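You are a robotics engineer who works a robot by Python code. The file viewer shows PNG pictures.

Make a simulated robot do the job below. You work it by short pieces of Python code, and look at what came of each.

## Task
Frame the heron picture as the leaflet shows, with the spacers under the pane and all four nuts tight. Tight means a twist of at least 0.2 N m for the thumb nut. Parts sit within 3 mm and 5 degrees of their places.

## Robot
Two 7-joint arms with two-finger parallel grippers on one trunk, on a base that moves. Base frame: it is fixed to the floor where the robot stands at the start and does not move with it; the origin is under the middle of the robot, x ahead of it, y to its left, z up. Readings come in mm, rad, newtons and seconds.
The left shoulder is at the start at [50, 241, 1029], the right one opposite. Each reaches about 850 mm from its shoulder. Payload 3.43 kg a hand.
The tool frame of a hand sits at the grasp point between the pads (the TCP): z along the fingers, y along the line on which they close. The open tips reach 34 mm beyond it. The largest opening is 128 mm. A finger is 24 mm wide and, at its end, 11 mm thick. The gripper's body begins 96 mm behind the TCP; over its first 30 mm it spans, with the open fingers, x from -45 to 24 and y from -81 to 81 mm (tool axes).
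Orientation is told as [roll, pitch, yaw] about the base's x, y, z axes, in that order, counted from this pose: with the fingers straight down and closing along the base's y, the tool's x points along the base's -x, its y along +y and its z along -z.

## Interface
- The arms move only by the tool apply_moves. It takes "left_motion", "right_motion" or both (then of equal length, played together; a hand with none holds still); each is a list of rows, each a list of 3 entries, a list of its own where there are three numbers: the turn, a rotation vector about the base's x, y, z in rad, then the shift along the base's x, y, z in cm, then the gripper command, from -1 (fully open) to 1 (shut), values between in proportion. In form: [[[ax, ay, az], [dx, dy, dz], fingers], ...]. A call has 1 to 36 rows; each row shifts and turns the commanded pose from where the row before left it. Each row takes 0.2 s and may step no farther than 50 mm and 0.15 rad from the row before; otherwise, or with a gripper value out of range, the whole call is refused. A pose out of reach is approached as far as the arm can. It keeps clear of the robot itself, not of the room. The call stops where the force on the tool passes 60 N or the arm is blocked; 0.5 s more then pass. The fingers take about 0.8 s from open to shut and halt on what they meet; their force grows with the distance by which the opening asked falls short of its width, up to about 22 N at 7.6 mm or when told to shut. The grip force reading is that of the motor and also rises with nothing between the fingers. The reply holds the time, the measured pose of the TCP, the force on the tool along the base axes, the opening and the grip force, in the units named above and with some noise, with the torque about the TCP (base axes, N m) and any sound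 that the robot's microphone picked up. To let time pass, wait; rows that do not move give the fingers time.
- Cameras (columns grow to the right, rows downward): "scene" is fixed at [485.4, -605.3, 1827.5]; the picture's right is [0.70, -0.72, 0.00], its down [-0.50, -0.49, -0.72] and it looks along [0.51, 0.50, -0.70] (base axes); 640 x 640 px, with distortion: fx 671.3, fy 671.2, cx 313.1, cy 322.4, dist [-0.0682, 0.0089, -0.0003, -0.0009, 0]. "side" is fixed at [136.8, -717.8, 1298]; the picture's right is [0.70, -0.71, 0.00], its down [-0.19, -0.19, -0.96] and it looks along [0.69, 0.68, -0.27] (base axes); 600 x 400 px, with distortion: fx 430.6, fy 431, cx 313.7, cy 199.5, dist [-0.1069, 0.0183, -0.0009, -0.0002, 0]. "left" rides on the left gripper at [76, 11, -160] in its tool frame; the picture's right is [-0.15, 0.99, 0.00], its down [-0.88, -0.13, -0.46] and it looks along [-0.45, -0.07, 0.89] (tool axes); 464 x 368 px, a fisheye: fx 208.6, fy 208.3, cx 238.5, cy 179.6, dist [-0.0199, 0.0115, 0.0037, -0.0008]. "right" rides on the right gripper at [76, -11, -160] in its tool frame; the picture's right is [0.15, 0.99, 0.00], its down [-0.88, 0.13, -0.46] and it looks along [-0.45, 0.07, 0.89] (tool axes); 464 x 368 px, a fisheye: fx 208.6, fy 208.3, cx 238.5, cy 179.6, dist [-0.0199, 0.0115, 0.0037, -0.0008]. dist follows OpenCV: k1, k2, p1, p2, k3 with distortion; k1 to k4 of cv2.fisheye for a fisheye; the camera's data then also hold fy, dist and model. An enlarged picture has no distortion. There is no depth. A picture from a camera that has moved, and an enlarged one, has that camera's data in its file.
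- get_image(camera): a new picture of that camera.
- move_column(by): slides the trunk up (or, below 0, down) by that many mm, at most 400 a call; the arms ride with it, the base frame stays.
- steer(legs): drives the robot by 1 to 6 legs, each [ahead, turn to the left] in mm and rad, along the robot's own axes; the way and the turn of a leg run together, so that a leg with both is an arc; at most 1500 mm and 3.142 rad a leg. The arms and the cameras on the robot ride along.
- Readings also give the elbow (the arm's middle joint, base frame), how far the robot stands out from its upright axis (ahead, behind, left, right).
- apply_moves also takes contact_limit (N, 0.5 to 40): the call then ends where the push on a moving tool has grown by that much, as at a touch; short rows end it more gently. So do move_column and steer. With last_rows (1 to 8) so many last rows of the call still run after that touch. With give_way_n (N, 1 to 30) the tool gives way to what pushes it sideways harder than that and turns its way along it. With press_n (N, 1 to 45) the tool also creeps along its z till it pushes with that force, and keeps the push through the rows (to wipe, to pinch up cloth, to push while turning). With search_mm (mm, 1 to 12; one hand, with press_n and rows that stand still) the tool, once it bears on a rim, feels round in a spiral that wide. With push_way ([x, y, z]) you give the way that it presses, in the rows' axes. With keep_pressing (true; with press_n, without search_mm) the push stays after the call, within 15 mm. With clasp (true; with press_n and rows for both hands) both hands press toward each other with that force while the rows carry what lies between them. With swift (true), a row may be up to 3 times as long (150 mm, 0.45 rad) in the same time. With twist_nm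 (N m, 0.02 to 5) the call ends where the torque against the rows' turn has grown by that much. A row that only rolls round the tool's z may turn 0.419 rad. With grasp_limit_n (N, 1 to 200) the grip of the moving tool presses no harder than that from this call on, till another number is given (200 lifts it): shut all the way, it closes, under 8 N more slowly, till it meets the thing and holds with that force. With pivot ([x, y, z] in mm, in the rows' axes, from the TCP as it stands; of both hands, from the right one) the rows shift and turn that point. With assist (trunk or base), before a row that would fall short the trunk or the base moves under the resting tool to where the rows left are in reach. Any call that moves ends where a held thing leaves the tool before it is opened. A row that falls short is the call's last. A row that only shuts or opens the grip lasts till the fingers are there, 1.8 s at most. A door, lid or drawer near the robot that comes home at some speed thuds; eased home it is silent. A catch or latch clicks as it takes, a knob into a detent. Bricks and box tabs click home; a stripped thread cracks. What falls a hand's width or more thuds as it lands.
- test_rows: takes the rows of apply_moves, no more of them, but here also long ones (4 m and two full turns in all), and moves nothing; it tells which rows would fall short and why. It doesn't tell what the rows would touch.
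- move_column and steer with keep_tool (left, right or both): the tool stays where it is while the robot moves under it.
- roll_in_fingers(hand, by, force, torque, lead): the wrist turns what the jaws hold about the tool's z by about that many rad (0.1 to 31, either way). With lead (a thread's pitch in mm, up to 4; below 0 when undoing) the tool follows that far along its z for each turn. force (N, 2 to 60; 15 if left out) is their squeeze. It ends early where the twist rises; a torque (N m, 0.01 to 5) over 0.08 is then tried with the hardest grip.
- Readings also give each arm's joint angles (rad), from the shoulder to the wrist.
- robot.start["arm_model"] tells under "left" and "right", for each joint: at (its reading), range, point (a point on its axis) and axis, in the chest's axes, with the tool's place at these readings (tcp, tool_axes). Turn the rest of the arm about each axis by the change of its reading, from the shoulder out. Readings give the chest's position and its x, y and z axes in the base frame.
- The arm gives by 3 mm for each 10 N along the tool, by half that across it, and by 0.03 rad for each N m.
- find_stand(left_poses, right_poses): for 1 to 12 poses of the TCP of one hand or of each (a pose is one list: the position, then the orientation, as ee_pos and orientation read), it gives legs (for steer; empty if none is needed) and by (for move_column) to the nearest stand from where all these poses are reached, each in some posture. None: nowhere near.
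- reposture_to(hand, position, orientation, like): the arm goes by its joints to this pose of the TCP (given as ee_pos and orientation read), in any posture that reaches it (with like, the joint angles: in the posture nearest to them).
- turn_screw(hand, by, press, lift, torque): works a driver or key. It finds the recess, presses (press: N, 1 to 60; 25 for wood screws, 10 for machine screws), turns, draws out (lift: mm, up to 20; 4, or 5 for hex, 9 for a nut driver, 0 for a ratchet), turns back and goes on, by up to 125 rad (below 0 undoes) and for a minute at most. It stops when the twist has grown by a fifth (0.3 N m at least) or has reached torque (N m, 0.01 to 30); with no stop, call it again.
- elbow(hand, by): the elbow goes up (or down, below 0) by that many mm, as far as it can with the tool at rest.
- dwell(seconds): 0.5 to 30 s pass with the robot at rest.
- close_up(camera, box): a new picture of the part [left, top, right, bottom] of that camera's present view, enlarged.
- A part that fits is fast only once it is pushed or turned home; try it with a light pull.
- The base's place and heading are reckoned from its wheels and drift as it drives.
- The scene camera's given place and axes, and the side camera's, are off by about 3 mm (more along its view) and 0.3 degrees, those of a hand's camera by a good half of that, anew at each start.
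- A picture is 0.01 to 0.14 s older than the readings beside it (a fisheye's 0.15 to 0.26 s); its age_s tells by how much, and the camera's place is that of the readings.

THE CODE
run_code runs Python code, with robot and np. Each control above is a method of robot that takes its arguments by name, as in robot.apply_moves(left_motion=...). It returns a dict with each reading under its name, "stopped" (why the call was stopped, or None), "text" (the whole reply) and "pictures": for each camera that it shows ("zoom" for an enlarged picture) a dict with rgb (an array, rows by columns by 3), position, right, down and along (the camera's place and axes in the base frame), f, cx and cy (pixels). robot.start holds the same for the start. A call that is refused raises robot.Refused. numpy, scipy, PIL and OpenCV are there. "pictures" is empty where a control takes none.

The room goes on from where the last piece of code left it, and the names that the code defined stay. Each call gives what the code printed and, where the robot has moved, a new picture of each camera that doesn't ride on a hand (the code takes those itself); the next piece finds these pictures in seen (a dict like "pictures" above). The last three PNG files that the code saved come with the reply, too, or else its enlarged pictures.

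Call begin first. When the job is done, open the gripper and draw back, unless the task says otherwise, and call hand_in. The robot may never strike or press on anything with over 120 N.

Request:
begin()

```text
The code runs in /workdir/runs/start0.
time: 0.0
left_ee_pos: [415.3, 147.5, 1195.7]
left_orientation: [-0.001, 0.0, 0.001]
left_force: [0.0, -0.2, -0.1]
left_wrist_torque: [0.04, -0.01, -0.01]
left_opening: 128.1
left_gripper_force: 0.1
left_joint angles: [2.639, 0.274, -2.063, 1.019, -0.635, 2.011, -2.445]
left_elbow: [204.6, 305.0, 1287.1]
right_ee_pos: [384.6, -215.9, 1189.4]
right_orientation: [0.0, 0.0, 0.0]
right_force: [0.4, -0.3, 0.6]
right_wrist_torque: [0.0, -0.01, -0.01]
right_opening: 127.9
right_gripper_force: 0.0
right_joint angles: [2.735, 0.492, -2.1, 1.244, -0.668, 2.011, -2.461]
right_elbow: [168.7, -370.4, 1282.4]
trunk travel left (down, up): [-200.0, 201.0]
robot x, y, heading: [-1.0, -1.2, -0.002]
stands out: [463.0, 280.0, 382.0, 447.0]
chest position: [0.2, 0.2, 1029.2]
chest axes: [[1.0, 0.0, 0.0], [0.0, 1.0, 0.0], [0.0, 0.0, 1.0]]
at 0 s; pictures: scene, side
```

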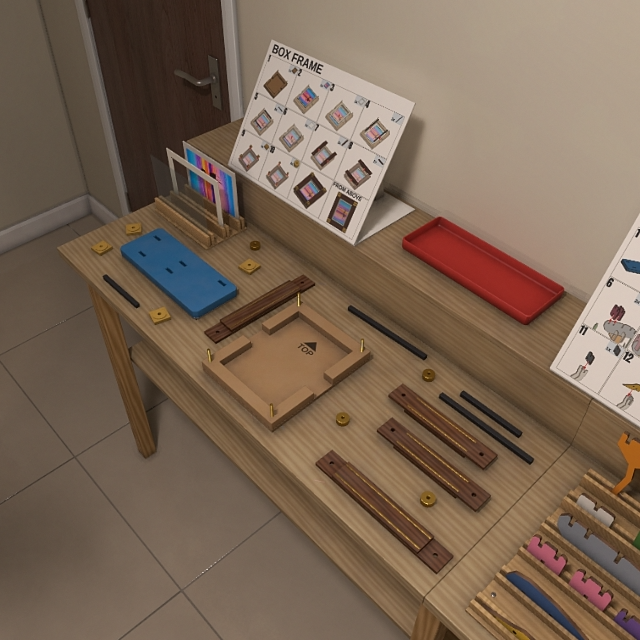

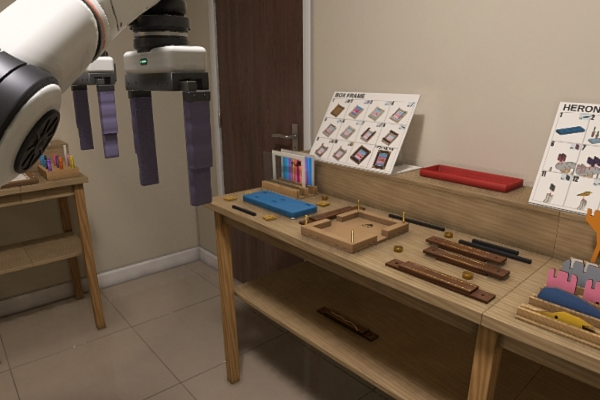

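```python
from PIL import Image
import cv2, time
print(robot.start.keys())
def save(p,name,scale=1):
    im=Image.fromarray(p['rgb'])
    if scale!=1: im=im.resize((int(im.width*scale),int(im.height*scale)),Image.LANCZOS)
    im.save(name)
r=robot.close_up(camera='scene',box=[220,30,430,250]); save(r['pictures']['zoom'],'a.png'); print({k:v for k,v in r['pictures']['zoom'].items() if k!='rgb'}, r['pictures']['zoom']['rgb'].shape)
r=robot.close_up(camera='side',box=[305,80,425,180]); save(r['pictures']['zoom'],'b.png')
r=robot.close_up(camera='scene',box=[60,130,290,360]); save(r['pictures']['zoom'],'c.png')
print(r['text'])
print(robot.start['arm_model'])
```

```text
dict_keys(['stopped', 'text', 'time', 'left_ee_pos', 'left_orientation', 'left_force', 'left_wrist_torque', 'left_opening', 'left_gripper_force', 'left_joint angles', 'left_elbow', 'right_ee_pos', 'right_orientation', 'right_force', 'right_wrist_torque', 'right_opening', 'right_gripper_force', 'right_joint angles', 'right_elbow', 'trunk travel left (down, up)', 'robot x, y, heading', 'stands out', 'chest position', 'chest axes', 'pictures', 'arm_model'])
{'position': array([ 485.4, -605.3, 1827.5]), 'right': array([ 0.6964, -0.7177,  0.    ]), 'down': array([-0.5003, -0.4854, -0.717 ]), 'along': array([ 0.5146,  0.4993, -0.6971]), 'f': 1914.1, 'cx': 284.9, 'cy': 846.5, 'age_s': 0.067} (640, 640, 3)
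2.74 times; it has an f, cx and cy of its own
{'left': {'at': [2.63859, 0.27314, -2.06385, 1.01892, -0.6346, 2.00992, -2.44451], 'range': [[-1.15192, 2.96706], [-0.40143, 2.56563], [-2.56563, 2.56563], [0.03491, 2.51327], [-2.86234, 2.86234], [-2.00713, 2.00713], [-3.00197, 3.00197]], 'point': [[50.0, 176.8, 0.0], [50.0, 241.2, 0.0], [93.2, 266.2, 78.5], [204.5, 307.8, 261.1], [273.5, 265.5, 316.6], [415.0, 147.1, 403.3], [415.1, 147.1, 348.3]], 'axis': [[0.0, -1.0, 0.0], [-0.8762, 0.0, 0.482], [-0.4642, -0.2698, -0.8437], [0.7103, 0.4558, -0.5365], [-0.694, 0.5808, -0.4254], [0.6418, 0.7669, 0.0001], [-0.0003, 0.0001, 1.0]], 'slides': [False, False, False, False, False, False, False], 'tcp': [415.1, 147.0, 167.3], 'tool_axes': [[-1.0, -0.0002, -0.0003], [-0.0002, 1.0, -0.0001], [0.0003, -0.0001, -1.0]]}, 'right': {'at': [2.73511, 0.49236, -2.09963, 1.24355, -0.66776, 2.00992, -2.46022], 'range': [[-1.15192, 2.96706], [-0.40143, 2.56563], [-2.56563, 2.56563], [0.03491, 2.51327], [-2.86234, 2.86234], [-2.00713, 2.00713], [-3.00197, 3.00197]], 'point': [[50.0, -176.7, 0.0], [50.0, -241.1, 0.0], [82.4, -285.1, 75.3], [170.5, -372.5, 254.4], [240.7, -331.7, 309.5], [384.2, -215.7, 396.5], [384.2, -215.7, 341.5]], 'axis': [[0.0, -1.0, 0.0], [0.9185, 0.0, -0.3954], [0.3485, -0.4727, 0.8094], [-0.6987, 0.4446, 0.5604], [0.7036, 0.5686, 0.4262], [-0.6286, 0.7777, 0.0003], [0.0007, 0.001, -1.0]], 'slides': [False, False, False, False, False, False, False], 'tcp': [384.4, -215.5, 160.5], 'tool_axes': [[-1.0, 0.0015, -0.0007], [0.0015, 1.0, 0.001], [0.0007, 0.001, -1.0]]}}
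at 0 s; pictures: a.png, b.png, c.png
```

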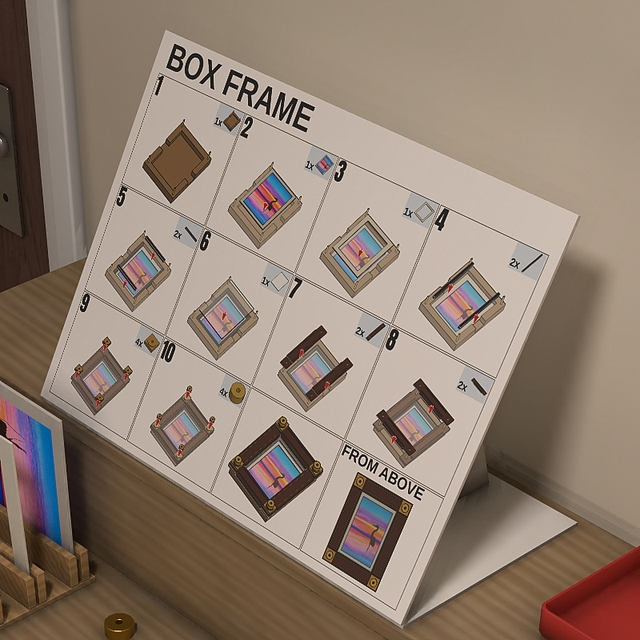

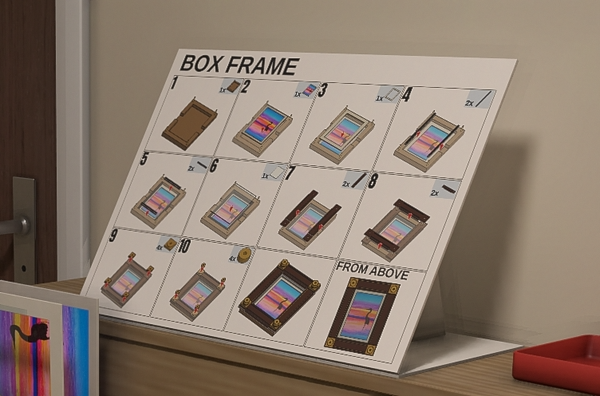

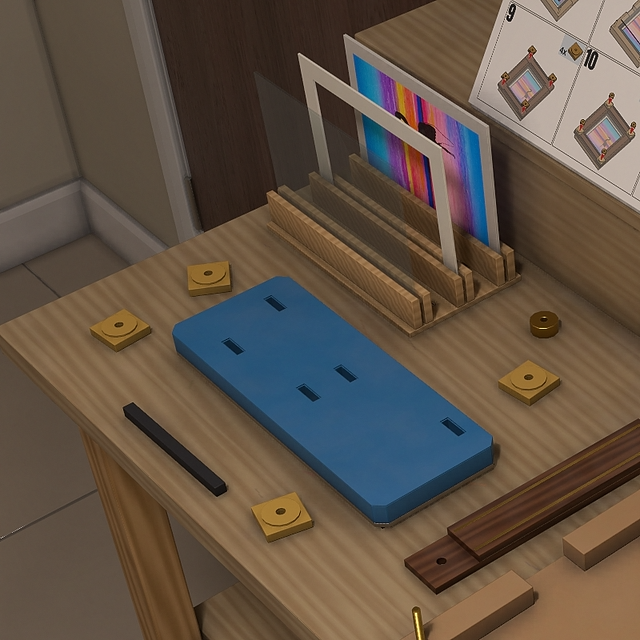

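```python
def zoom(cam,box,name=None):
    r=robot.close_up(camera=cam,box=box); p=r['pictures']['zoom']
    if name: save(p,name)
    return p
zoom('scene',[245,50,345,150],'a.png');zoom('scene',[315,75,415,175],'b.png');zoom('scene',[228,105,328,205],'c.png')
```

```text
at 0 s; pictures: a.png, b.png, c.png
```

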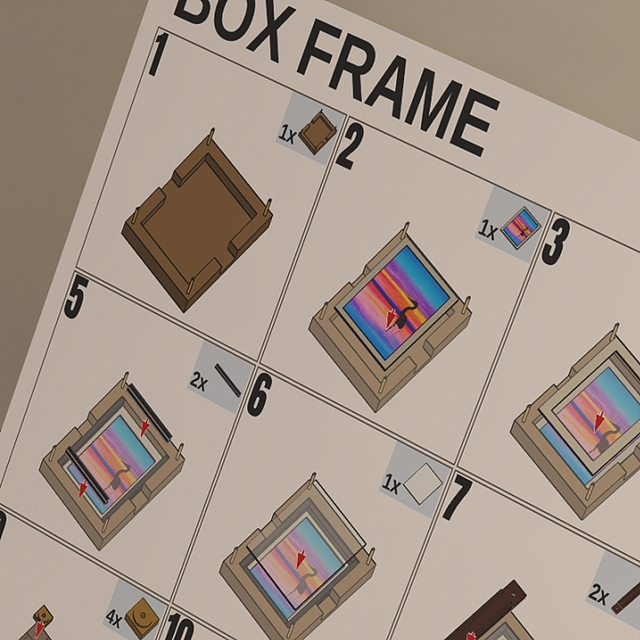

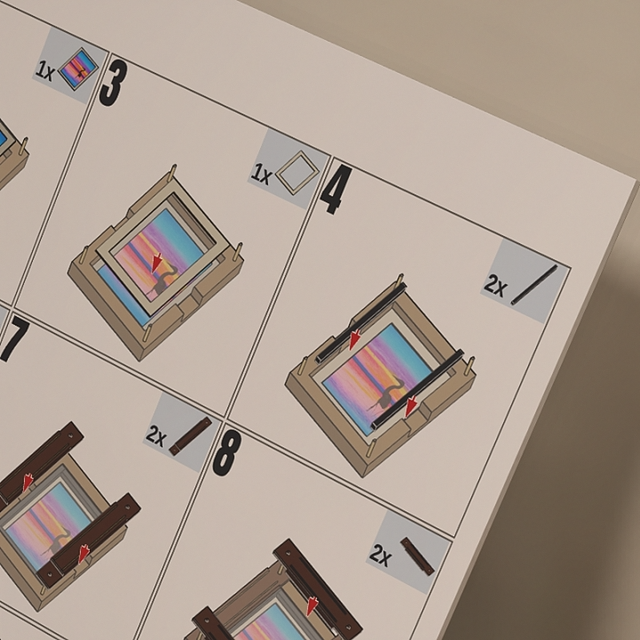

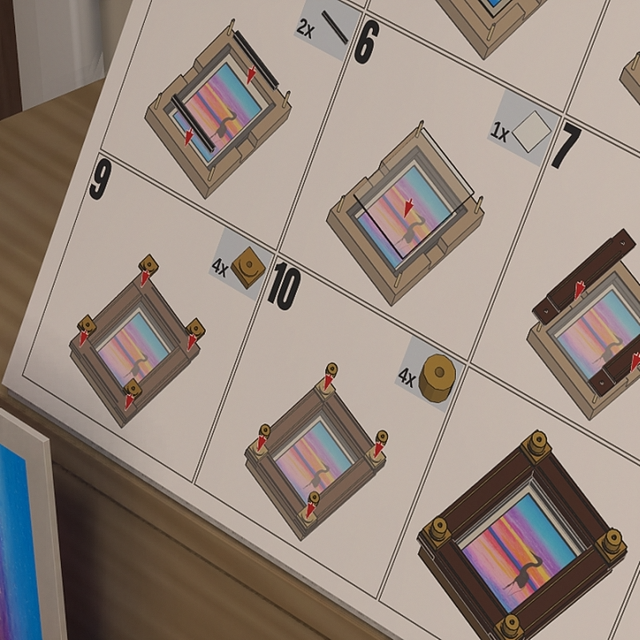

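```python
zoom('scene',[285,135,390,240],'a.png');zoom('scene',[190,260,390,460],'b.png');zoom('scene',[310,350,550,590],'c.png')
```

```text
at 0 s; pictures: a.png, b.png, c.png
```

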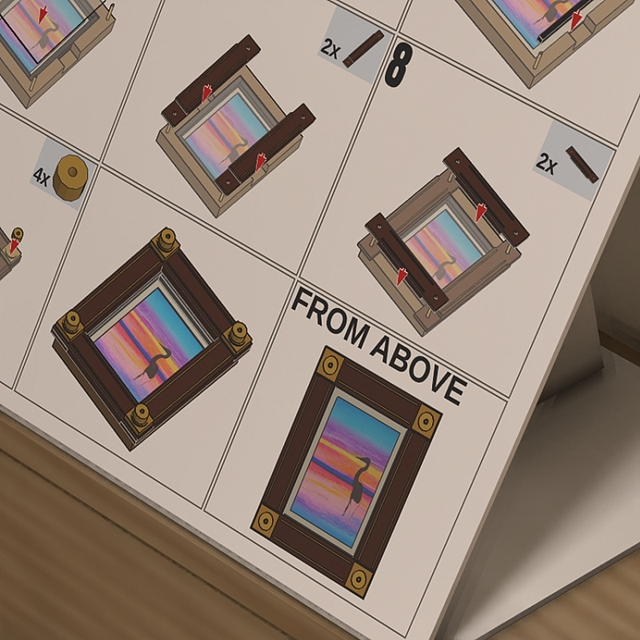

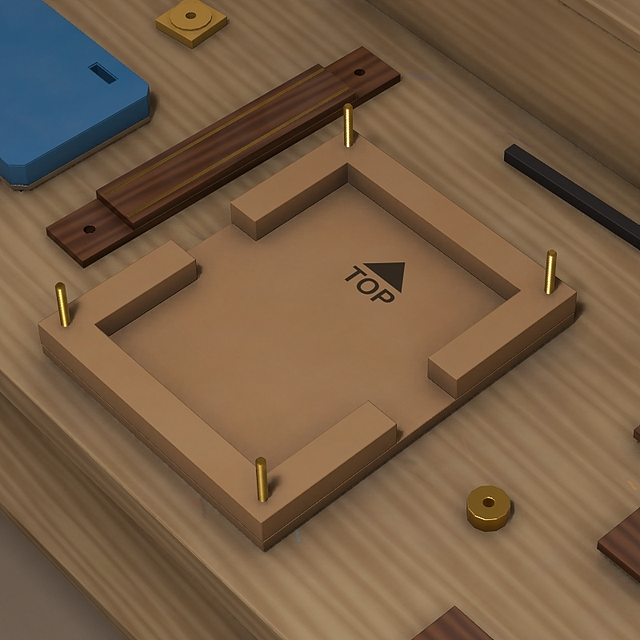

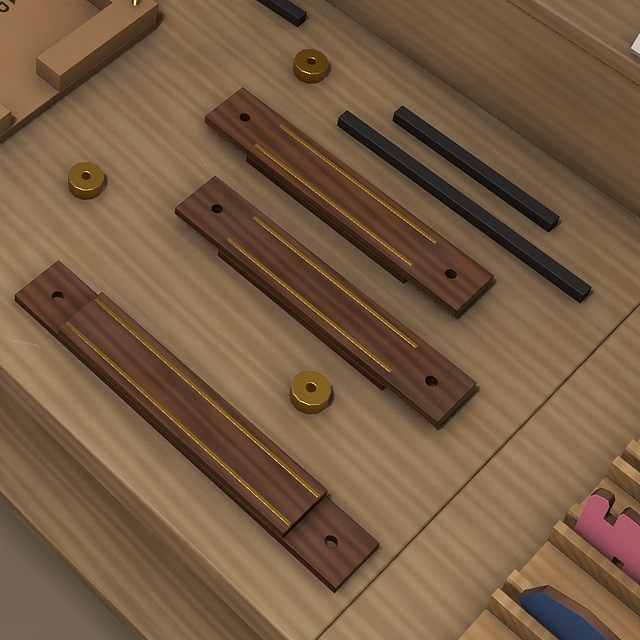

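```python
zoom('side',[300,290,400,357],'a.png');zoom('side',[205,130,355,230],'b.png');zoom('side',[290,180,540,330],'c.png')
```

```text
at 0 s; pictures: a.png, b.png, c.png
```

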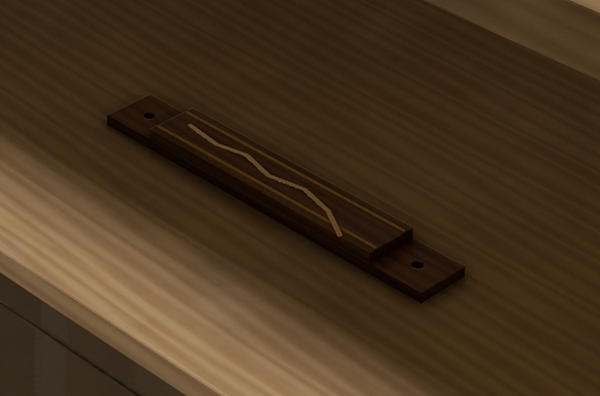

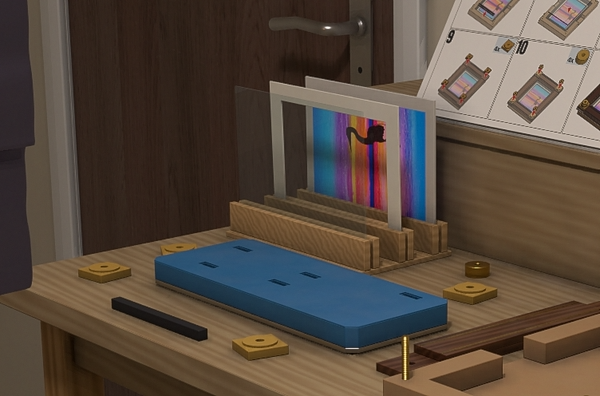

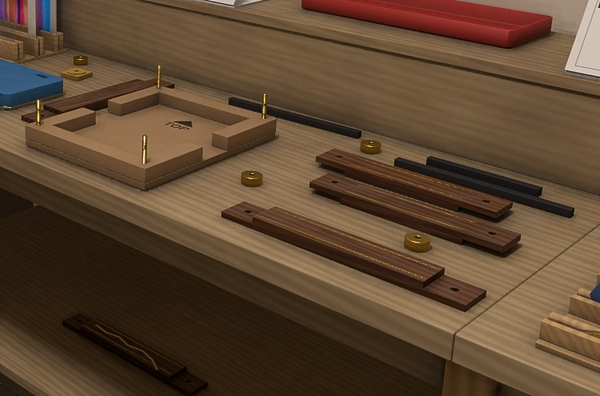

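```python
from scipy.spatial.transform import Rotation as Rot
np.set_printoptions(precision=2,suppress=True,linewidth=160)
for k,p in robot.start['pictures'].items(): print(k,{a:b for a,b in p.items() if a!='rgb'})
def camR(p): return np.array([p['right'],p['down'],p['along']],float).T
def Kof(p): return np.array([[p['f'],0,p['cx']],[0,p.get('fy',p['f']),p['cy']],[0,0,1.]])
def ray(p,uv):
    uv=np.array(uv,float).reshape(-1,1,2)
    if 'dist' in p and p['dist'] is not None:
        d=np.array(p['dist'],float)
        if len(d)==4: n=cv2.fisheye.undistortPoints(uv,Kof(p),d)
        else: n=cv2.undistortPoints(uv,Kof(p),d)
        n=n.reshape(-1,2)
    else:
        n=(uv.reshape(-1,2)-[p['cx'],p['cy']])/p['f']
    v=np.c_[n,np.ones(len(n))]@camR(p).T
    v/=np.linalg.norm(v,axis=1)[:,None]
    return v if len(v)>1 else v[0]
def proj(p,X):
    X=np.array(X,float).reshape(-1,3); c=(X-p['position'])@camR(p)
    if 'dist' in p and p['dist'] is not None:
        d=np.array(p['dist'],float)
        if len(d)==4: uv=cv2.fisheye.projectPoints(c.reshape(-1,1,3),np.zeros(3),np.zeros(3),Kof(p),d)[0]
        else: uv=cv2.projectPoints(c.reshape(-1,1,3),np.zeros(3),np.zeros(3),Kof(p),d)[0]
        uv=uv.reshape(-1,2)
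    else: uv=c[:,:2]/c[:,2:]*p['f']+[p['cx'],p['cy']]
    return uv if len(uv)>1 else uv[0]
def onz(p,uv,z):
    v=ray(p,uv); o=np.array(p['position'],float)
    if v.ndim==1: return o+v*(z-o[2])/v[2]
    return o+v*((z-o[2])/v[:,2])[:,None]
def tri(obs):
    A=np.zeros((3,3));b=np.zeros(3)
    for p,uv in obs:
        v=ray(p,uv);M=np.eye(3)-np.outer(v,v);A+=M;b+=M@p['position']
    X=np.linalg.solve(A,b)
    return X,[float(np.round(np.linalg.norm(np.cross(X-p['position'],ray(p,uv))),2)) for p,uv in obs]
s1=zoom('scene',[190,260,390,460]); d1=zoom('side',[290,180,540,330])
for a,b in [((348,104),(159,66)),((551,251),(265,94)),((261,459),(144,135)),((60,284),(38,101)),((488,502),(251,174)),((262,524),(146,169))]:
    print(tri([(s1,a),(d1,b)]))
```

```text
scene {'position': array([ 485.4, -605.3, 1827.5]), 'right': array([ 0.7 , -0.72,  0.  ]), 'down': array([-0.5 , -0.49, -0.72]), 'along': array([ 0.51,  0.5 , -0.7 ]), 'f': 671.3, 'cx': 313.1, 'cy': 322.4, 'fy': 671.2, 'dist': array([-0.07,  0.01, -0.  , -0.  ,  0.  ]), 'model': 'radial', 'age_s': 0.067}
right {'position': array([ 307.8, -227.5, 1347.9]), 'right': array([-0.14,  0.99,  0.  ]), 'down': array([0.88, 0.13, 0.46]), 'along': array([ 0.45,  0.07, -0.89]), 'f': 208.6, 'cx': 238.5, 'cy': 179.6, 'fy': 208.3, 'dist': array([-0.02,  0.01,  0.  , -0.  ]), 'model': 'fisheye', 'age_s': 0.211}
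left {'position': array([ 339. ,  159.2, 1354.7]), 'right': array([0.15, 0.99, 0.  ]), 'down': array([ 0.88, -0.13,  0.46]), 'along': array([ 0.45, -0.07, -0.89]), 'f': 208.6, 'cx': 238.5, 'cy': 179.6, 'fy': 208.3, 'dist': array([-0.02,  0.01,  0.  , -0.  ]), 'model': 'fisheye', 'age_s': 0.187}
side {'position': array([ 136.8, -717.8, 1298. ]), 'right': array([ 0.7 , -0.71,  0.  ]), 'down': array([-0.19, -0.19, -0.96]), 'along': array([ 0.69,  0.68, -0.27]), 'f': 430.6, 'cx': 313.7, 'cy': 199.5, 'fy': 431.0, 'dist': array([-0.11,  0.02, -0.  , -0.  ,  0.  ]), 'model': 'radial', 'age_s': 0.079}
(array([1205.22,  130.68,  911.54]), [2.68, 2.68])
(array([1195.72,  -50.98,  912.29]), [2.86, 2.86])
(array([964.93, -41.7 , 913.28]), [1.92, 1.92])
(array([974.69, 140.78, 910.36]), [2.59, 2.59])
(array([1059.82, -124.81,  861.99]), [2.07, 2.07])
(array([951.98, -55.31, 879.69]), [2.78, 2.78])
at 0 s; pictures: 014_zoom.png, 015_zoom.png
```

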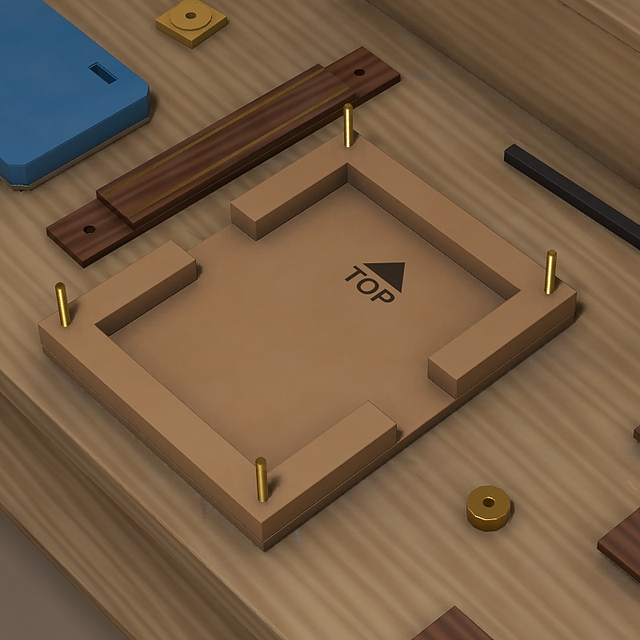

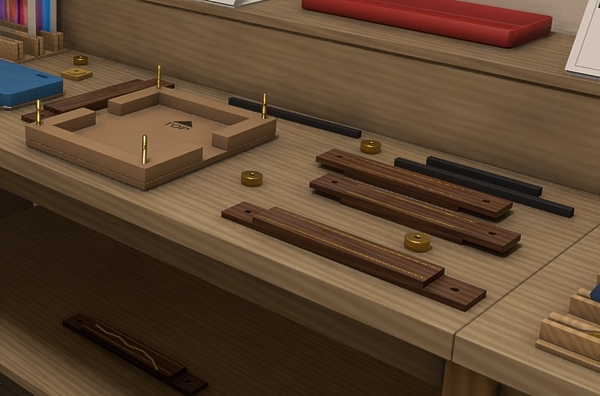

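```python
def ortho(p,x0,x1,y0,y1,z,s=1.0,name=None,grid=50,interp=cv2.INTER_CUBIC):
    # picture: up = +x, left = +y
    H=int((x1-x0)*s);W=int((y1-y0)*s)
    xs=x1-(np.arange(H))/s; ys=y1-(np.arange(W))/s
    X,Y=np.meshgrid(xs,ys,indexing='ij')
    uv=proj(p,np.c_[X.ravel(),Y.ravel(),np.full(X.size,z)]).reshape(H,W,2).astype(np.float32)
    im=cv2.remap(p['rgb'],uv[...,0],uv[...,1],interp).copy()
    if grid:
        for x in np.arange(np.ceil(x0/grid)*grid,x1,grid):
            r=int(round((x1-x)*s)); cv2.line(im,(0,r),(12,r),(0,255,0),1); cv2.putText(im,str(int(x)),(14,r+4),0,0.4,(0,255,0),1)
            for y in np.arange(np.ceil(y0/grid)*grid,y1,grid):
                c=int(round((y1-y)*s)); cv2.drawMarker(im,(c,r),(0,255,0),cv2.MARKER_CROSS,5,1)
        for y in np.arange(np.ceil(y0/grid)*grid,y1,grid):
            c=int(round((y1-y)*s)); cv2.line(im,(c,0),(c,12),(0,255,0),1); cv2.putText(im,str(int(y)),(c-12,24),0,0.4,(0,255,0),1)
    if name: Image.fromarray(im).save(name)
    return im
S0=robot.start['pictures']['scene'];D0=robot.start['pictures']['side']
ortho(S0,850,1400,-520,760,855,1.0,'a.png')
s2=zoom('scene',[60,130,290,360]); d2=zoom('side',[205,130,355,230])
for n,a,b in [('pane L',(255,72),(234,86)),('mat L',(299,53),(271,81)),('mat R',(441,148),(400,105)),('pic L',(345,34),(305,77)),('pic R',(490,125),(435,100)),('rack fl',(267,193),(230,203)),('rack fr',(416,298),(369,240)),('nut',(544,316),(477,264)),('plate',(528,377),(470,288)),('plate',(280,511),(259,341)),('plate',(119,324),(104,267))]:
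    print(n,tri([(s2,a),(d2,b)]))
save(robot.start['pictures']['left'],'b.png',2)
```

```text
pane L (array([1232.2 ,  654.23, 1009.2 ]), [1.99, 1.99])
mat L (array([1277.84,  650.66, 1009.89]), [3.13, 3.13])
mat R (array([1264.08,  442.14, 1011.97]), [3.32, 3.32])
pic L (array([1328.  ,  652.32, 1007.89]), [2.21, 2.21])
pic R (array([1316.57,  444.45, 1009.6 ]), [1.91, 1.91])
rack fl (array([1227.3 ,  662.93,  884.18]), [3.11, 3.11])
rack fr (array([1219.52,  440.8 ,  885.82]), [3.58, 3.58])
nut (array([1300.62,  372.63,  858.74]), [3.0, 3.0])
plate (array([1236.14,  321.3 ,  858.22]), [3.14, 3.14])
plate (array([995.46, 337.27, 858.55]), [2.82, 2.82])
plate (array([1040.35,  626.4 ,  857.96]), [3.09, 3.09])
at 0 s; pictures: a.png, b.png
```

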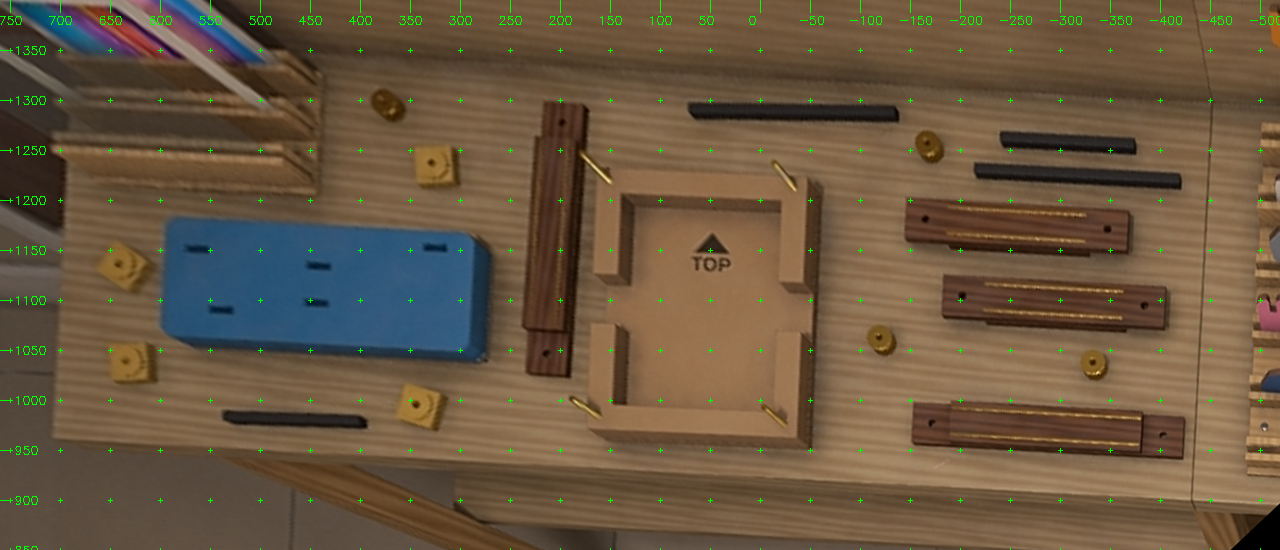

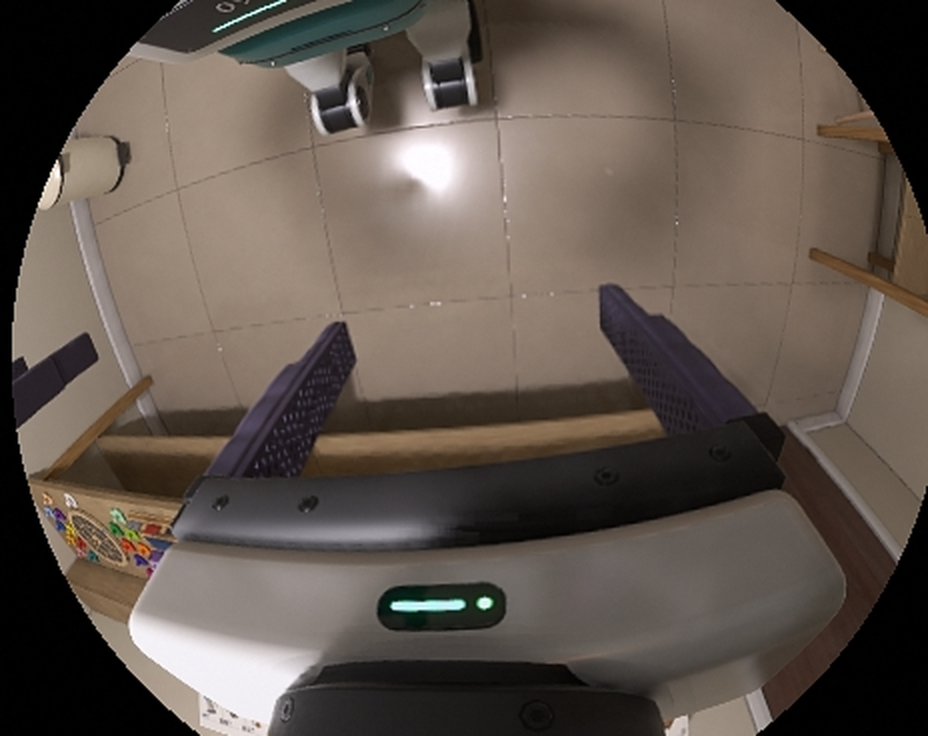

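```python
for n,a,b in [('table corner',(57,249),(207,201)),('front seam',(424,598),(481,318)),('leg foot',(147,457),(234,383)),('shelf corner',(128,346),(234,289)),('leaflet TR',(415,102),(420,95)),('leaflet BR',(354,246),(388,175)),('leaflet BL',(228,166),(308,158)),('leaflet TL',(273,40),(335,92)),('tray',(527,322),(503,193))]:
    print(n,tri([(S0,a),(D0,b)]))
save(robot.start['pictures']['right'],'a.png',2)
zoom('left',[60,0,300,120],'b.png')
def pose(p,rpy): return list(map(float,p))+list(map(float,rpy))
print(robot.find_stand(left_poses=[[1322,548,1030,0,0,np.pi/2],[1040,626,890,0,0,0],[1085,45,900,0,0,0]],right_poses=[[1260,-310,890,0,0,np.pi/2],[1085,45,900,0,0,0]]))
```

```text
table corner (array([970.08, 695.89, 847.79]), [12.41, 12.41])
front seam (array([ 906.28, -431.24,  838.15]), [1.68, 1.68])
leg foot (array([1008.41,  644.89,    5.48]), [5.59, 5.59])
shelf corner (array([1080.11,  706.62,  425.98]), [9.29, 9.29])
leaflet TR (array([1484.14,   90.42, 1244.65]), [1.89, 1.89])
leaflet BR (array([1329.25,   99.31,  981.1 ]), [2.1, 2.1])
leaflet BL (array([1351.09,  513.35,  984.63]), [2.58, 2.58])
leaflet TL (array([1507.46,  509.09, 1243.57]), [1.76, 1.76])
tray (array([1385.61, -274.95,  977.61]), [2.21, 2.21])
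{'stopped': None, 'text': 'legs: [[0.0, 0.099], [753.7, 0.0], [0.0, -0.099]]\nby: 200.0', 'legs': [[0.0, 0.099], [753.7, 0.0], [0.0, -0.099]], 'by': 200.0, 'pictures': {}}
at 0 s; pictures: scene, side, a.png, b.png
```

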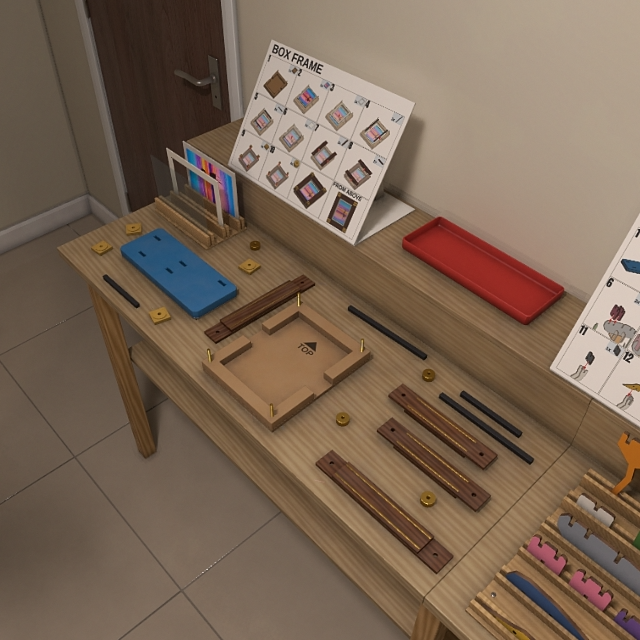

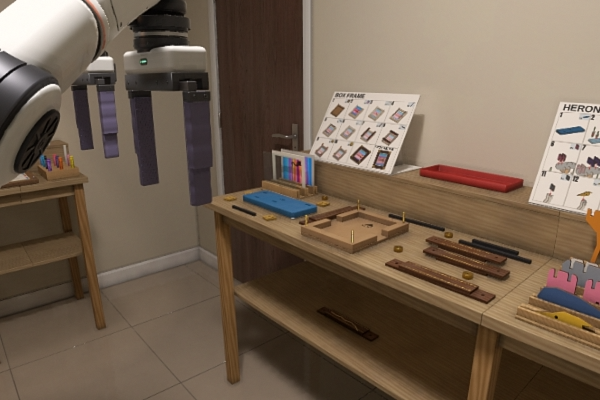

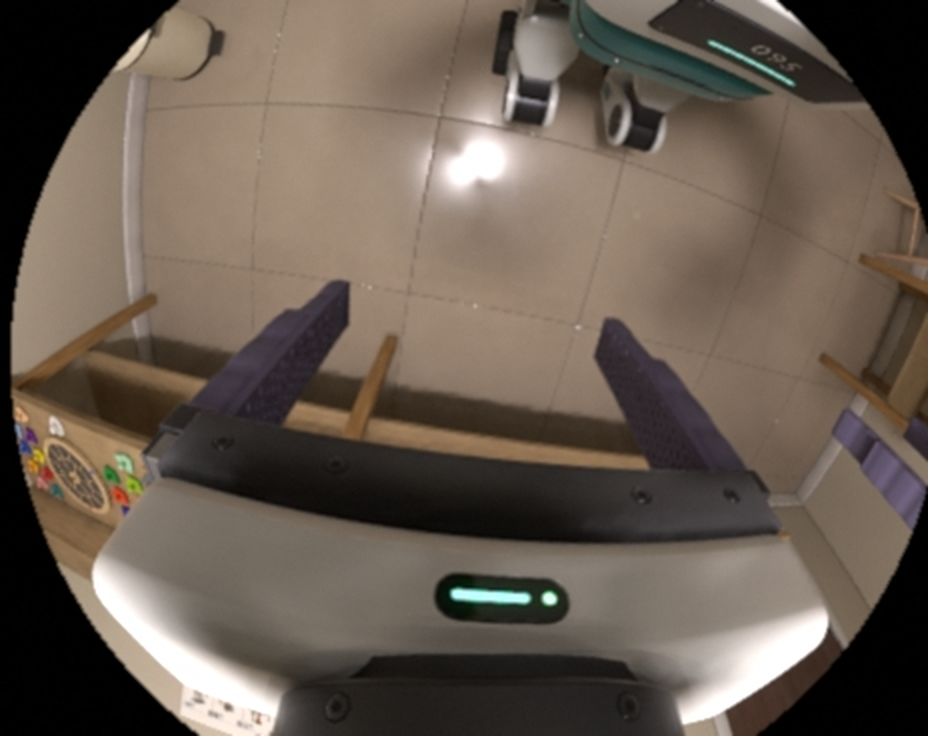

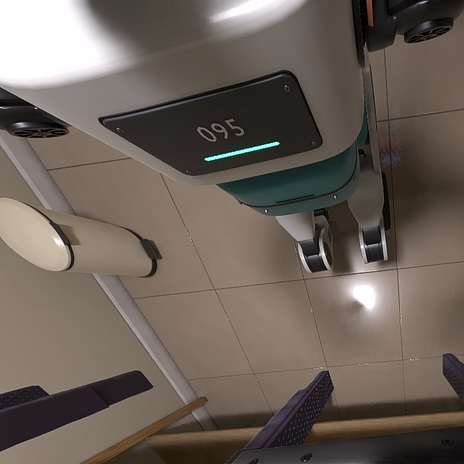

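```python
L0=robot.start['pictures']['left'];R0=robot.start['pictures']['right']
for a,b in [((338,130),(530,124)),((450,108),(634,150)),((211,29),(710,43)),((340,67),(640,82)),((135,52),(650,25))]:
    print(tri([(L0,np.array(a)/2),(R0,np.array(b)/2)]))
for x in (650,700,720):
  for y in (100,150,200):
    print(x,y,[int(np.hypot(px-x-50,py-y-s*241)) for px,py,s in [(1322,548,1),(1040,626,1),(1135,640,1),(1300,372,1),(1260,-310,-1),(1290,-30,-1),(970,-290,-1)]])
```

```text
(array([ 202.6 , -129.26,  429.4 ]), [0.98, 0.98])
(array([203.44, 120.03, 401.19]), [0.55, 0.55])
(array([ 150.64,  -51.72, 1015.1 ]), [1.26, 1.26])
(array([141.  , -14.08, 738.93]), [8.02, 8.02])
(array([ 159.14, -116.9 , 1046.51]), [11.26, 11.26])
650 100 [655, 443, 527, 600, 584, 600, 308]
650 150 [641, 413, 501, 600, 601, 593, 335]
650 200 [631, 387, 478, 603, 621, 590, 367]
700 100 [608, 406, 487, 550, 537, 551, 265]
700 150 [593, 373, 458, 550, 555, 543, 296]
700 200 [581, 343, 433, 554, 576, 540, 332]
720 100 [589, 392, 471, 530, 518, 531, 249]
720 150 [573, 357, 441, 530, 536, 523, 282]
720 200 [562, 327, 415, 534, 558, 520, 319]
at 0 s; pictures: none, as the robot has not moved
```

```python
import pickle
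R_DEF=np.diag([-1.,1,-1])
def R_rpy(rpy): return Rot.from_euler('xyz',rpy).as_matrix()@R_DEF
def rpy_R(R): return Rot.from_matrix(R@R_DEF.T).as_euler('xyz')
def Rz(a): return Rot.from_rotvec([0,0,a]).as_matrix()
def Rx(a): return Rot.from_rotvec([a,0,0]).as_matrix()
def Ry(a): return Rot.from_rotvec([0,a,0]).as_matrix()
def Ryaw(a): return Rz(a)@R_DEF
ST=dict(robot.start)
def upd(r):
    for k,v in r.items():
        if k not in('pictures',): ST[k]=v
    return r
def P(h): return np.array(ST[h+'_ee_pos'],float)
def RR(h): return R_rpy(ST[h+'_orientation'])
def Q(h): return np.array(ST[h+'_joint angles'],float)
def F(h): return np.array(ST[h+'_force'],float)
GR={'left':-1.,'right':-1.}
def g_of(w): return float(np.clip(1-2*w/128.,-1,1))
def show(h=None):
    for k in ([h] if h else ['left','right']):
        print(k,'p',P(k),'rpy',np.round(ST[k+'_orientation'],3).tolist(),'F',F(k),'T',ST[k+'_wrist_torque'],'open',ST[k+'_opening'],'gf',ST[k+'_gripper_force'],'q',Q(k),'elb',ST[k+'_elbow'])
AM=robot.start['arm_model']
def fk(h,q,chest=None,full=False):
    m=AM[h]; R=np.eye(3);t=np.zeros(3);pts=[]
    for i in range(7):
        a=np.array(m['axis'][i]);a=a/np.linalg.norm(a);p=np.array(m['point'][i])
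        pts.append(R@p+t)
        Ri=Rot.from_rotvec(a*(q[i]-m['at'][i])).as_matrix()
        t=t+R@(p-Ri@p);R=R@Ri
    if chest is None: chest=(np.array(ST['chest position']),np.array(ST['chest axes']).T)
    c,C=chest
    tcp=c+C@(R@np.array(m['tcp'])+t); Rt=C@R@np.array(m['tool_axes']).T
    if full: return tcp,Rt,[c+C@p for p in pts]
    return tcp,Rt
from scipy.optimize import least_squares
def ik(h,p,R,q0,chest=None,w=0.5,margin=0.05):
    rg=np.array(AM[h]['range']);lo=rg[:,0]+margin;hi=rg[:,1]-margin
    q0=np.clip(q0,lo+1e-4,hi-1e-4)
    def f(q):
        t,Rt=fk(h,q,chest); return np.r_[t-p,200*Rot.from_matrix(Rt@R.T).as_rotvec(),w*(q-q0)]
    s=least_squares(f,q0,bounds=(lo,hi),max_nfev=60)
    return s.x,np.linalg.norm(s.fun[:6])
def iks(h,p,R,chest=None,n=14,seed=0):
    rg=np.array(AM[h]['range']);rs=np.random.RandomState(seed);out=[]
    for i in range(n):
        q,e=ik(h,np.array(p,float),R,rs.uniform(rg[:,0],rg[:,1]),chest)
        if e<1.5: out.append((float(np.min(np.minimum(q-rg[:,0],rg[:,1]-q))),q,fk(h,q,chest,True)[2][3]))
    out.sort(key=lambda a:-a[0]); return out
def mkrows(p0,R0,p1,R1,g,step=35,astep=0.12,nmin=1):
    d=np.array(p1,float)-p0; rv=Rot.from_matrix(R1@R0.T).as_rotvec()
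    n=max(nmin,int(np.ceil(np.linalg.norm(d)/step)),int(np.ceil(np.linalg.norm(rv)/astep)))
    return [[(rv/n).tolist(),(d/n/10).tolist(),g] for i in range(n)]
def still(g,n=1): return [[[0,0,0],[0,0,0],g] for i in range(n)]
def act(h,rows,**kw):
    r=upd(robot.apply_moves(**{h+'_motion':rows},**kw)); GR[h]=rows[-1][2]
    if r['stopped']: print('STOPPED:',r['stopped'])
    for l in r['text'].split('\n'):
        if not l.startswith(('time','left_','right_','trunk travel','robot x','stands out','chest')): print('  >',l)
    return r
print(fk('left',Q('left')),P('left'))
print(onz(S0,[(88,213),(0,252),(200,205)],0)); print(onz(D0,[(101,328),(200,262),(85,290),(0,305)],0))
hd=0.63;ch=(np.array([650,480,1229.]),Rz(hd))
for o in iks('right',[1322,548,1030],Ryaw(np.pi/2),ch): print(o)
print()
ch=(np.array([690,150,1129.]),Rz(-0.04))
for o in iks('right',[1085,-50,915],Rx(np.radians(72))@R_DEF,ch): print(o)
```

```text
(array([ 415.01,  147.51, 1196.82]), array([[-1.,  0.,  0.],
       [ 0.,  1., -0.],
       [-0., -0., -1.]])) [ 415.3  147.5 1195.7]
[[1625.48 1987.46    0.  ]
 [1186.98 2015.98    0.  ]
 [2036.02 1652.71    0.  ]]
[[ 742.63 1515.15    0.  ]
 [1613.79 1911.03    0.  ]
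 [ 829.6  2044.03    0.  ]
 [ 357.28 2200.96    0.  ]]
(0.46956886544588317, array([ 1.87,  0.67, -2.04,  1.08, -1.23,  1.45,  2.53]), array([1135.73,  313.85, 1296.26]))
(0.13472391171344933, array([ 2.04, -0.17,  2.43,  1.08,  0.75,  1.22,  1.65]), array([1037.19,  511.29, 1355.15]))
(0.08013715790014975, array([ 1.29,  0.61, -0.85,  1.08,  1.09, -1.93, -0.64]), array([1137.04,  330.92, 1170.17]))
(0.07591449721433757, array([ 1.49, -0.33,  1.28,  1.08,  1.77,  1.77,  1.48]), array([1026.58,  556.48, 1210.76]))
(0.07521069723205343, array([ 1.49, -0.33,  1.28,  1.08, -1.38, -1.77, -1.67]), array([1026.43,  556.62, 1210.93]))
(0.06911130640519703, array([ 1.77, -0.33,  1.82,  1.08, -1.82, -1.5 , -1.66]), array([1021.74,  555.15, 1282.21]))
(0.050000000000000266, array([ 1.31, -0.23,  0.89,  1.08,  2.12,  1.96,  1.55]), array([1039.95,  536.07, 1162.51]))

(0.24404336981503172, array([ 0.25,  0.5 ,  0.12,  1.75, -1.33,  1.76, -2.72]), array([ 809.22, -247.09,  871.1 ]))
(0.20486001204766557, array([ 0.24,  0.73, -0.07,  1.75, -1.14,  1.54, -2.8 ]), array([ 796.3 , -300.95,  907.93]))
(0.1381935874073461, array([-0.98,  2.43,  0.06,  1.75, -2.47, -1.16, -1.03]), array([ 928.46, -303.16, 1243.21]))
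(0.1240780562648558, array([ 1.37,  1.26, -1.79,  1.75, -0.28,  1.02,  2.88]), array([ 830.22, -385.86, 1102.49]))
(0.12153122980220621, array([ 0.28,  0.89, -0.25,  1.75, -0.99,  1.39, -2.88]), array([ 793.56, -334.04,  943.63]))
(0.07903973176758572, array([ 0.28,  0.34,  0.25,  1.75, -1.45,  1.93, -2.69]), array([ 824.35, -204.98,  854.94]))
(0.050000000000012035, array([ 1.89, -0.12,  2.46,  1.75, -1.67, -1.96, -1.44]), array([1029.57,  -81.07, 1211.56]))
(0.05000000000000093, array([ 0.29,  0.31,  0.27,  1.75,  1.67, -1.96,  0.46]), array([ 827.27, -197.62,  853.06]))
(0.050000000000000266, array([ 0.34,  1.  , -0.4 ,  1.75, -0.88,  1.3 , -2.95]), array([ 795.07, -352.65,  971.37]))
(0.050000000000000266, array([ 0.34,  1.  , -0.4 ,  1.75, -0.88,  1.3 , -2.95]), array([ 795.06, -352.65,  971.37]))
(0.050000000000000266, array([ 1.16,  1.26, -1.53,  1.75, -0.37,  1.04,  2.95]), array([ 823.09, -386.08, 1084.84]))
at 0 s; pictures: none, as the robot has not moved
```

```python
r=upd(robot.move_column(by=170)); print(r['text'])
r=upd(robot.steer(legs=[[0,0.64],[700,0]])); print(r['text'])
```

```text
time: 2.6
left_ee_pos: [415.4, 147.7, 1366.3]
left_orientation: [-0.001, 0.0, 0.001]
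left_force: [0.2, -1.2, 0.0]
left_wrist_torque: [0.0, 0.0, -0.03]
left_opening: 128.1
left_gripper_force: 0.0
left_joint angles: [2.639, 0.272, -2.065, 1.018, -0.634, 2.011, -2.445]
left_elbow: [203.3, 308.3, 1462.4]
right_ee_pos: [385.5, -215.2, 1359.3]
right_orientation: [0.0, 0.0, 0.0]
right_force: [0.4, 0.0, -0.4]
right_wrist_torque: [-0.01, -0.01, 0.01]
right_opening: 127.9
right_gripper_force: 0.1
right_joint angles: [2.737, 0.492, -2.103, 1.243, -0.667, 2.011, -2.463]
right_elbow: [170.1, -370.7, 1451.5]
trunk travel left (down, up): [-370.0, 31.0]
robot x, y, heading: [-1.0, -1.2, -0.002]
stands out: [463.0, 280.0, 382.0, 446.0]
chest position: [0.3, -0.6, 1198.4]
chest axes: [[1.0, 0.0, -0.0002], [0.0, 1.0, 0.0], [0.0002, 0.0, 1.0]]
time: 8.5
left_ee_pos: [831.9, 761.5, 1366.0]
left_orientation: [0.001, 0.002, 0.605]
left_force: [0.5, 0.1, 0.2]
left_wrist_torque: [0.01, 0.01, 0.01]
left_opening: 128.1
left_gripper_force: 0.1
left_joint angles: [2.639, 0.272, -2.063, 1.016, -0.635, 2.012, -2.445]
left_elbow: [568.7, 775.5, 1459.3]
right_ee_pos: [1013.5, 445.2, 1358.6]
right_orientation: [0.001, 0.001, 0.603]
right_force: [-1.1, 0.6, -0.1]
right_wrist_torque: [-0.01, -0.01, 0.04]
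right_opening: 127.9
right_gripper_force: 0.1
right_joint angles: [2.735, 0.492, -2.1, 1.241, -0.668, 2.012, -2.461]
right_elbow: [925.9, 194.1, 1452.1]
trunk travel left (down, up): [-369.0, 32.0]
robot x, y, heading: [575.0, 401.2, 0.6]
stands out: [463.0, 280.0, 382.0, 446.0]
chest position: [574.6, 403.6, 1199.4]
chest axes: [[0.8227, 0.5685, -0.0002], [-0.5685, 0.8227, 0.0], [0.0002, 0.0001, 1.0]]
at 8 s; pictures: scene, side
```

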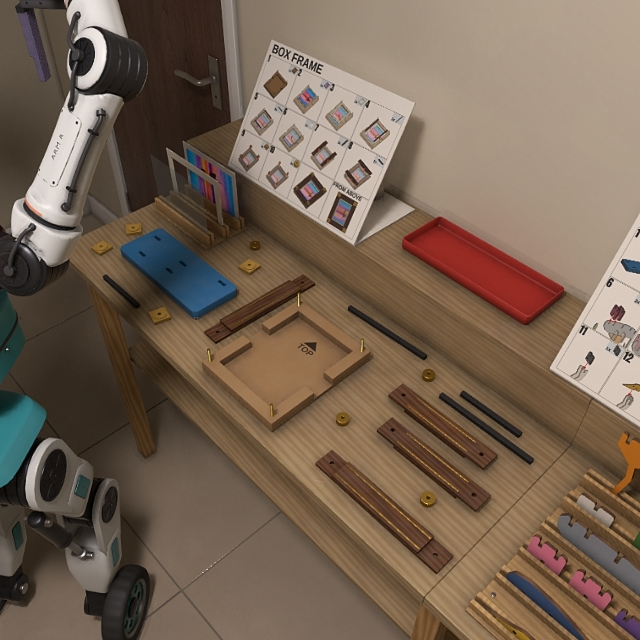

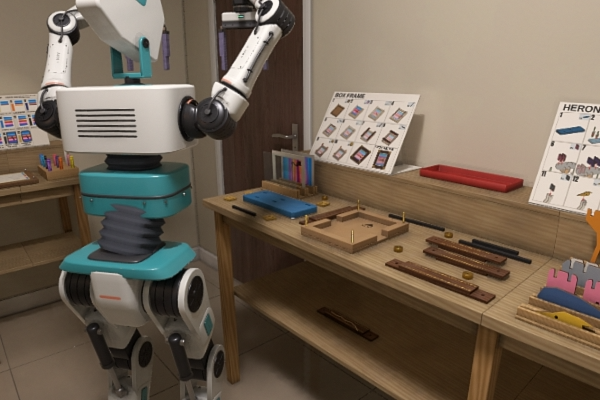

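```python
r=upd(robot.steer(legs=[[0,0.11],[90,0]])); print(ST['robot x, y, heading'],r['stopped'])
for o in iks('right',[1200,548,1120],Ryaw(-np.pi/2),n=25): print(o)
print()
for o in iks('right',[1322,548,1030],Ryaw(-np.pi/2),n=25): print(o)
```

```text
[648.2, 468.0, 0.721] None
(0.22313957793482464, array([ 2.04,  0.92, -1.72,  1.6 , -1.28,  1.78, -0.16]), array([1135.05,  262.72, 1286.93]))
(0.15181226943066695, array([ 1.92,  0.92, -1.55,  1.6 , -1.35,  1.86, -0.14]), array([1140.98,  266.83, 1267.48]))
(0.05957835570534309, array([ 1.77,  0.91, -1.34,  1.6 , -1.43,  1.95, -0.12]), array([1146.83,  274.56, 1242.95]))
(0.050000000003121325, array([ 1.76,  0.91, -1.32,  1.6 , -1.44,  1.96, -0.12]), array([1147.32,  275.51, 1240.44]))
(0.05000000000000426, array([-0.54,  2.52,  0.51,  1.6 , -0.79,  1.34, -0.42]), array([1067.5 ,  283.55, 1409.82]))
(0.0500000000000016, array([-0.54,  2.52,  0.51,  1.6 , -0.79,  1.34, -0.42]), array([1067.51,  283.55, 1409.82]))
(0.050000000000000266, array([ 2.18,  0.89, -1.92,  1.6 ,  1.94, -1.69,  2.95]), array([1125.76,  259.94, 1311.85]))
(0.050000000000000266, array([-0.54,  2.52,  0.51,  1.6 , -0.79,  1.34, -0.42]), array([1067.5 ,  283.55, 1409.83]))
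(0.050000000000000266, array([-0.54,  2.52,  0.51,  1.6 , -0.79,  1.34, -0.42]), array([1067.51,  283.56, 1409.82]))
(0.050000000000000266, array([-0.96,  2.25,  1.22,  1.6 ,  1.94, -1.69,  2.95]), array([1125.7 ,  259.92, 1311.98]))

(0.48572254057030895, array([ 1.98,  0.77, -2.08,  1.14, -1.22,  1.5 , -0.58]), array([1141.86,  307.77, 1280.92]))
(0.43342761992009216, array([ 1.88,  0.8 , -1.89,  1.14, -1.34,  1.57, -0.56]), array([1146.57,  303.9 , 1260.58]))
(0.39031632829497975, array([ 1.82,  0.82, -1.78,  1.14, -1.41,  1.62, -0.55]), array([1148.67,  302.94, 1248.97]))
(0.1471861602920419, array([ 1.48,  0.79, -1.15,  1.14, -1.79,  1.86, -0.56]), array([1152.84,  313.19, 1184.54]))
(0.121099447775387, array([ 1.58, -0.28,  1.35,  1.14, -1.48, -1.78,  1.44]), array([1027.86,  567.81, 1206.05]))
(0.11510954511663596, array([ 1.62, -0.29,  1.42,  1.14,  1.6 ,  1.74, -1.71]), array([1026.27,  568.51, 1215.52]))
(0.10897943770954199, array([ 1.72, -0.29,  1.61,  1.14,  1.44,  1.64, -1.7 ]), array([1022.8 ,  567.66, 1242.98]))
(0.10862559731686483, array([ 1.47, -0.24,  1.13,  1.14,  1.85,  1.9 , -1.68]), array([1035.81,  560.64, 1174.59]))
(0.10561655772472789, array([ 1.43,  0.77, -1.05,  1.14, -1.86,  1.9 , -0.57]), array([1152.23,  317.62, 1173.87]))
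(0.05000000000341598, array([ 1.41, -0.21,  1.02,  1.14, -1.19, -1.96,  1.48]), array([1040.6 ,  554.8 , 1159.88]))
(0.05000000000021654, array([-1.1 ,  2.4 ,  0.93,  1.14,  2.01, -1.45,  2.54]), array([1137.77,  312.02, 1294.94]))
(0.050000000000042455, array([ 2.17, -0.06,  2.52,  1.14,  0.58,  1.2 , -1.43]), array([1040.24,  497.35, 1358.05]))
(0.05000000000000138, array([ 1.41, -0.21,  1.02,  1.14,  1.96,  1.96, -1.66]), array([1040.75,  554.66, 1159.79]))
(0.050000000000000266, array([ 1.41, -0.21,  1.02,  1.14,  1.96,  1.96, -1.66]), array([1040.75,  554.65, 1159.78]))
(0.050000000000000266, array([ 1.36,  0.74, -0.91,  1.14,  1.19, -1.96,  2.55]), array([1150.74,  324.66, 1159.92]))
(0.050000000000000266, array([ 1.36,  0.74, -0.91,  1.14, -1.96,  1.96, -0.59]), array([1150.73,  324.88, 1159.83]))
(0.050000000000000266, array([-0.96,  2.52,  0.58,  1.14, -0.86,  1.31, -0.69]), array([1122.75,  332.67, 1331.86]))
(0.050000000000000266, array([-0.96,  2.52,  0.58,  1.14, -0.86,  1.31, -0.69]), array([1122.76,  332.68, 1331.84]))
(0.050000000000000266, array([ 1.41, -0.21,  1.02,  1.14, -1.19, -1.96,  1.48]), array([1040.6 ,  554.8 , 1159.89]))
at 10 s; pictures: scene, side
```

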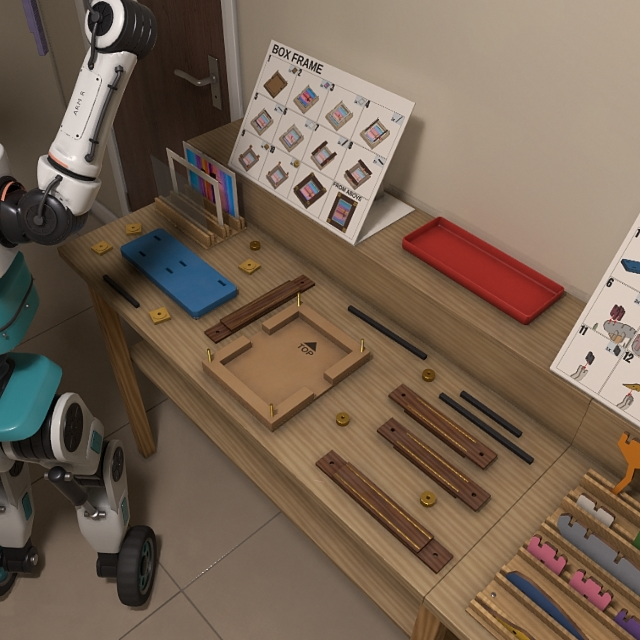

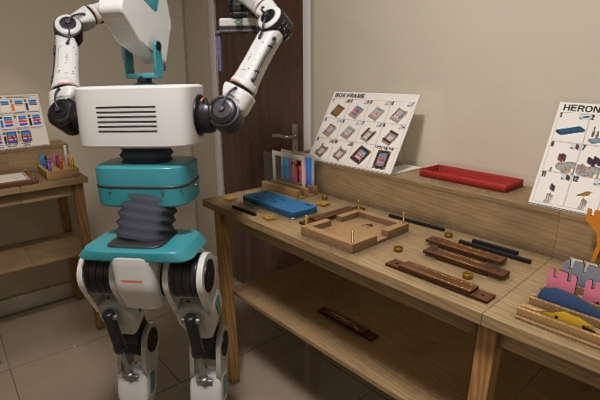

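```python
def err(h,p,R): return np.array(p,float)-P(h), Rot.from_matrix(R@RR(h).T).as_rotvec()
def goto(h,p,R=None,g=None,step=35,astep=0.12,test=True,fix=0,quiet=False,**kw):
    if R is None: R=RR(h)
    if g is None: g=GR[h]
    p=np.array(p,float)
    rows=mkrows(P(h),RR(h),p,R,g,step,astep)
    if test and len(rows)>2:
        t=robot.test_rows(**{h+'_motion':rows[:36]})
        if 'short' in t['text'] and not t['text'].lower().startswith(('no row','all')):
            print('TEST:',t['text']); raise RuntimeError('would fall short')
    r=None
    for i in range(0,len(rows),36):
        r=act(h,rows[i:i+36],**kw)
        if r['stopped']: break
    for i in range(fix):
        if r['stopped']: break
        e,a=err(h,p,R)
        if np.linalg.norm(e)<0.4 and np.linalg.norm(a)<0.002: break
        r=act(h,mkrows(P(h),RR(h),p,R,g)+still(g),**kw)
    e,a=err(h,p,R)
    if not quiet: print(h,'at',P(h),'err',e,np.round(a*1000,1),'mrad F',F(h),'open',ST[h+'_opening'])
    return r
rows=mkrows(P('right'),RR('right'),[1200,548,1150],Ryaw(-np.pi/2),-1)
t=robot.test_rows(right_motion=rows); print(t)
```

```text
{'stopped': None, 'text': 'every row is in reach', 'every row is in reach': '', 'pictures': {}}
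at 10 s; pictures: scene, side
```

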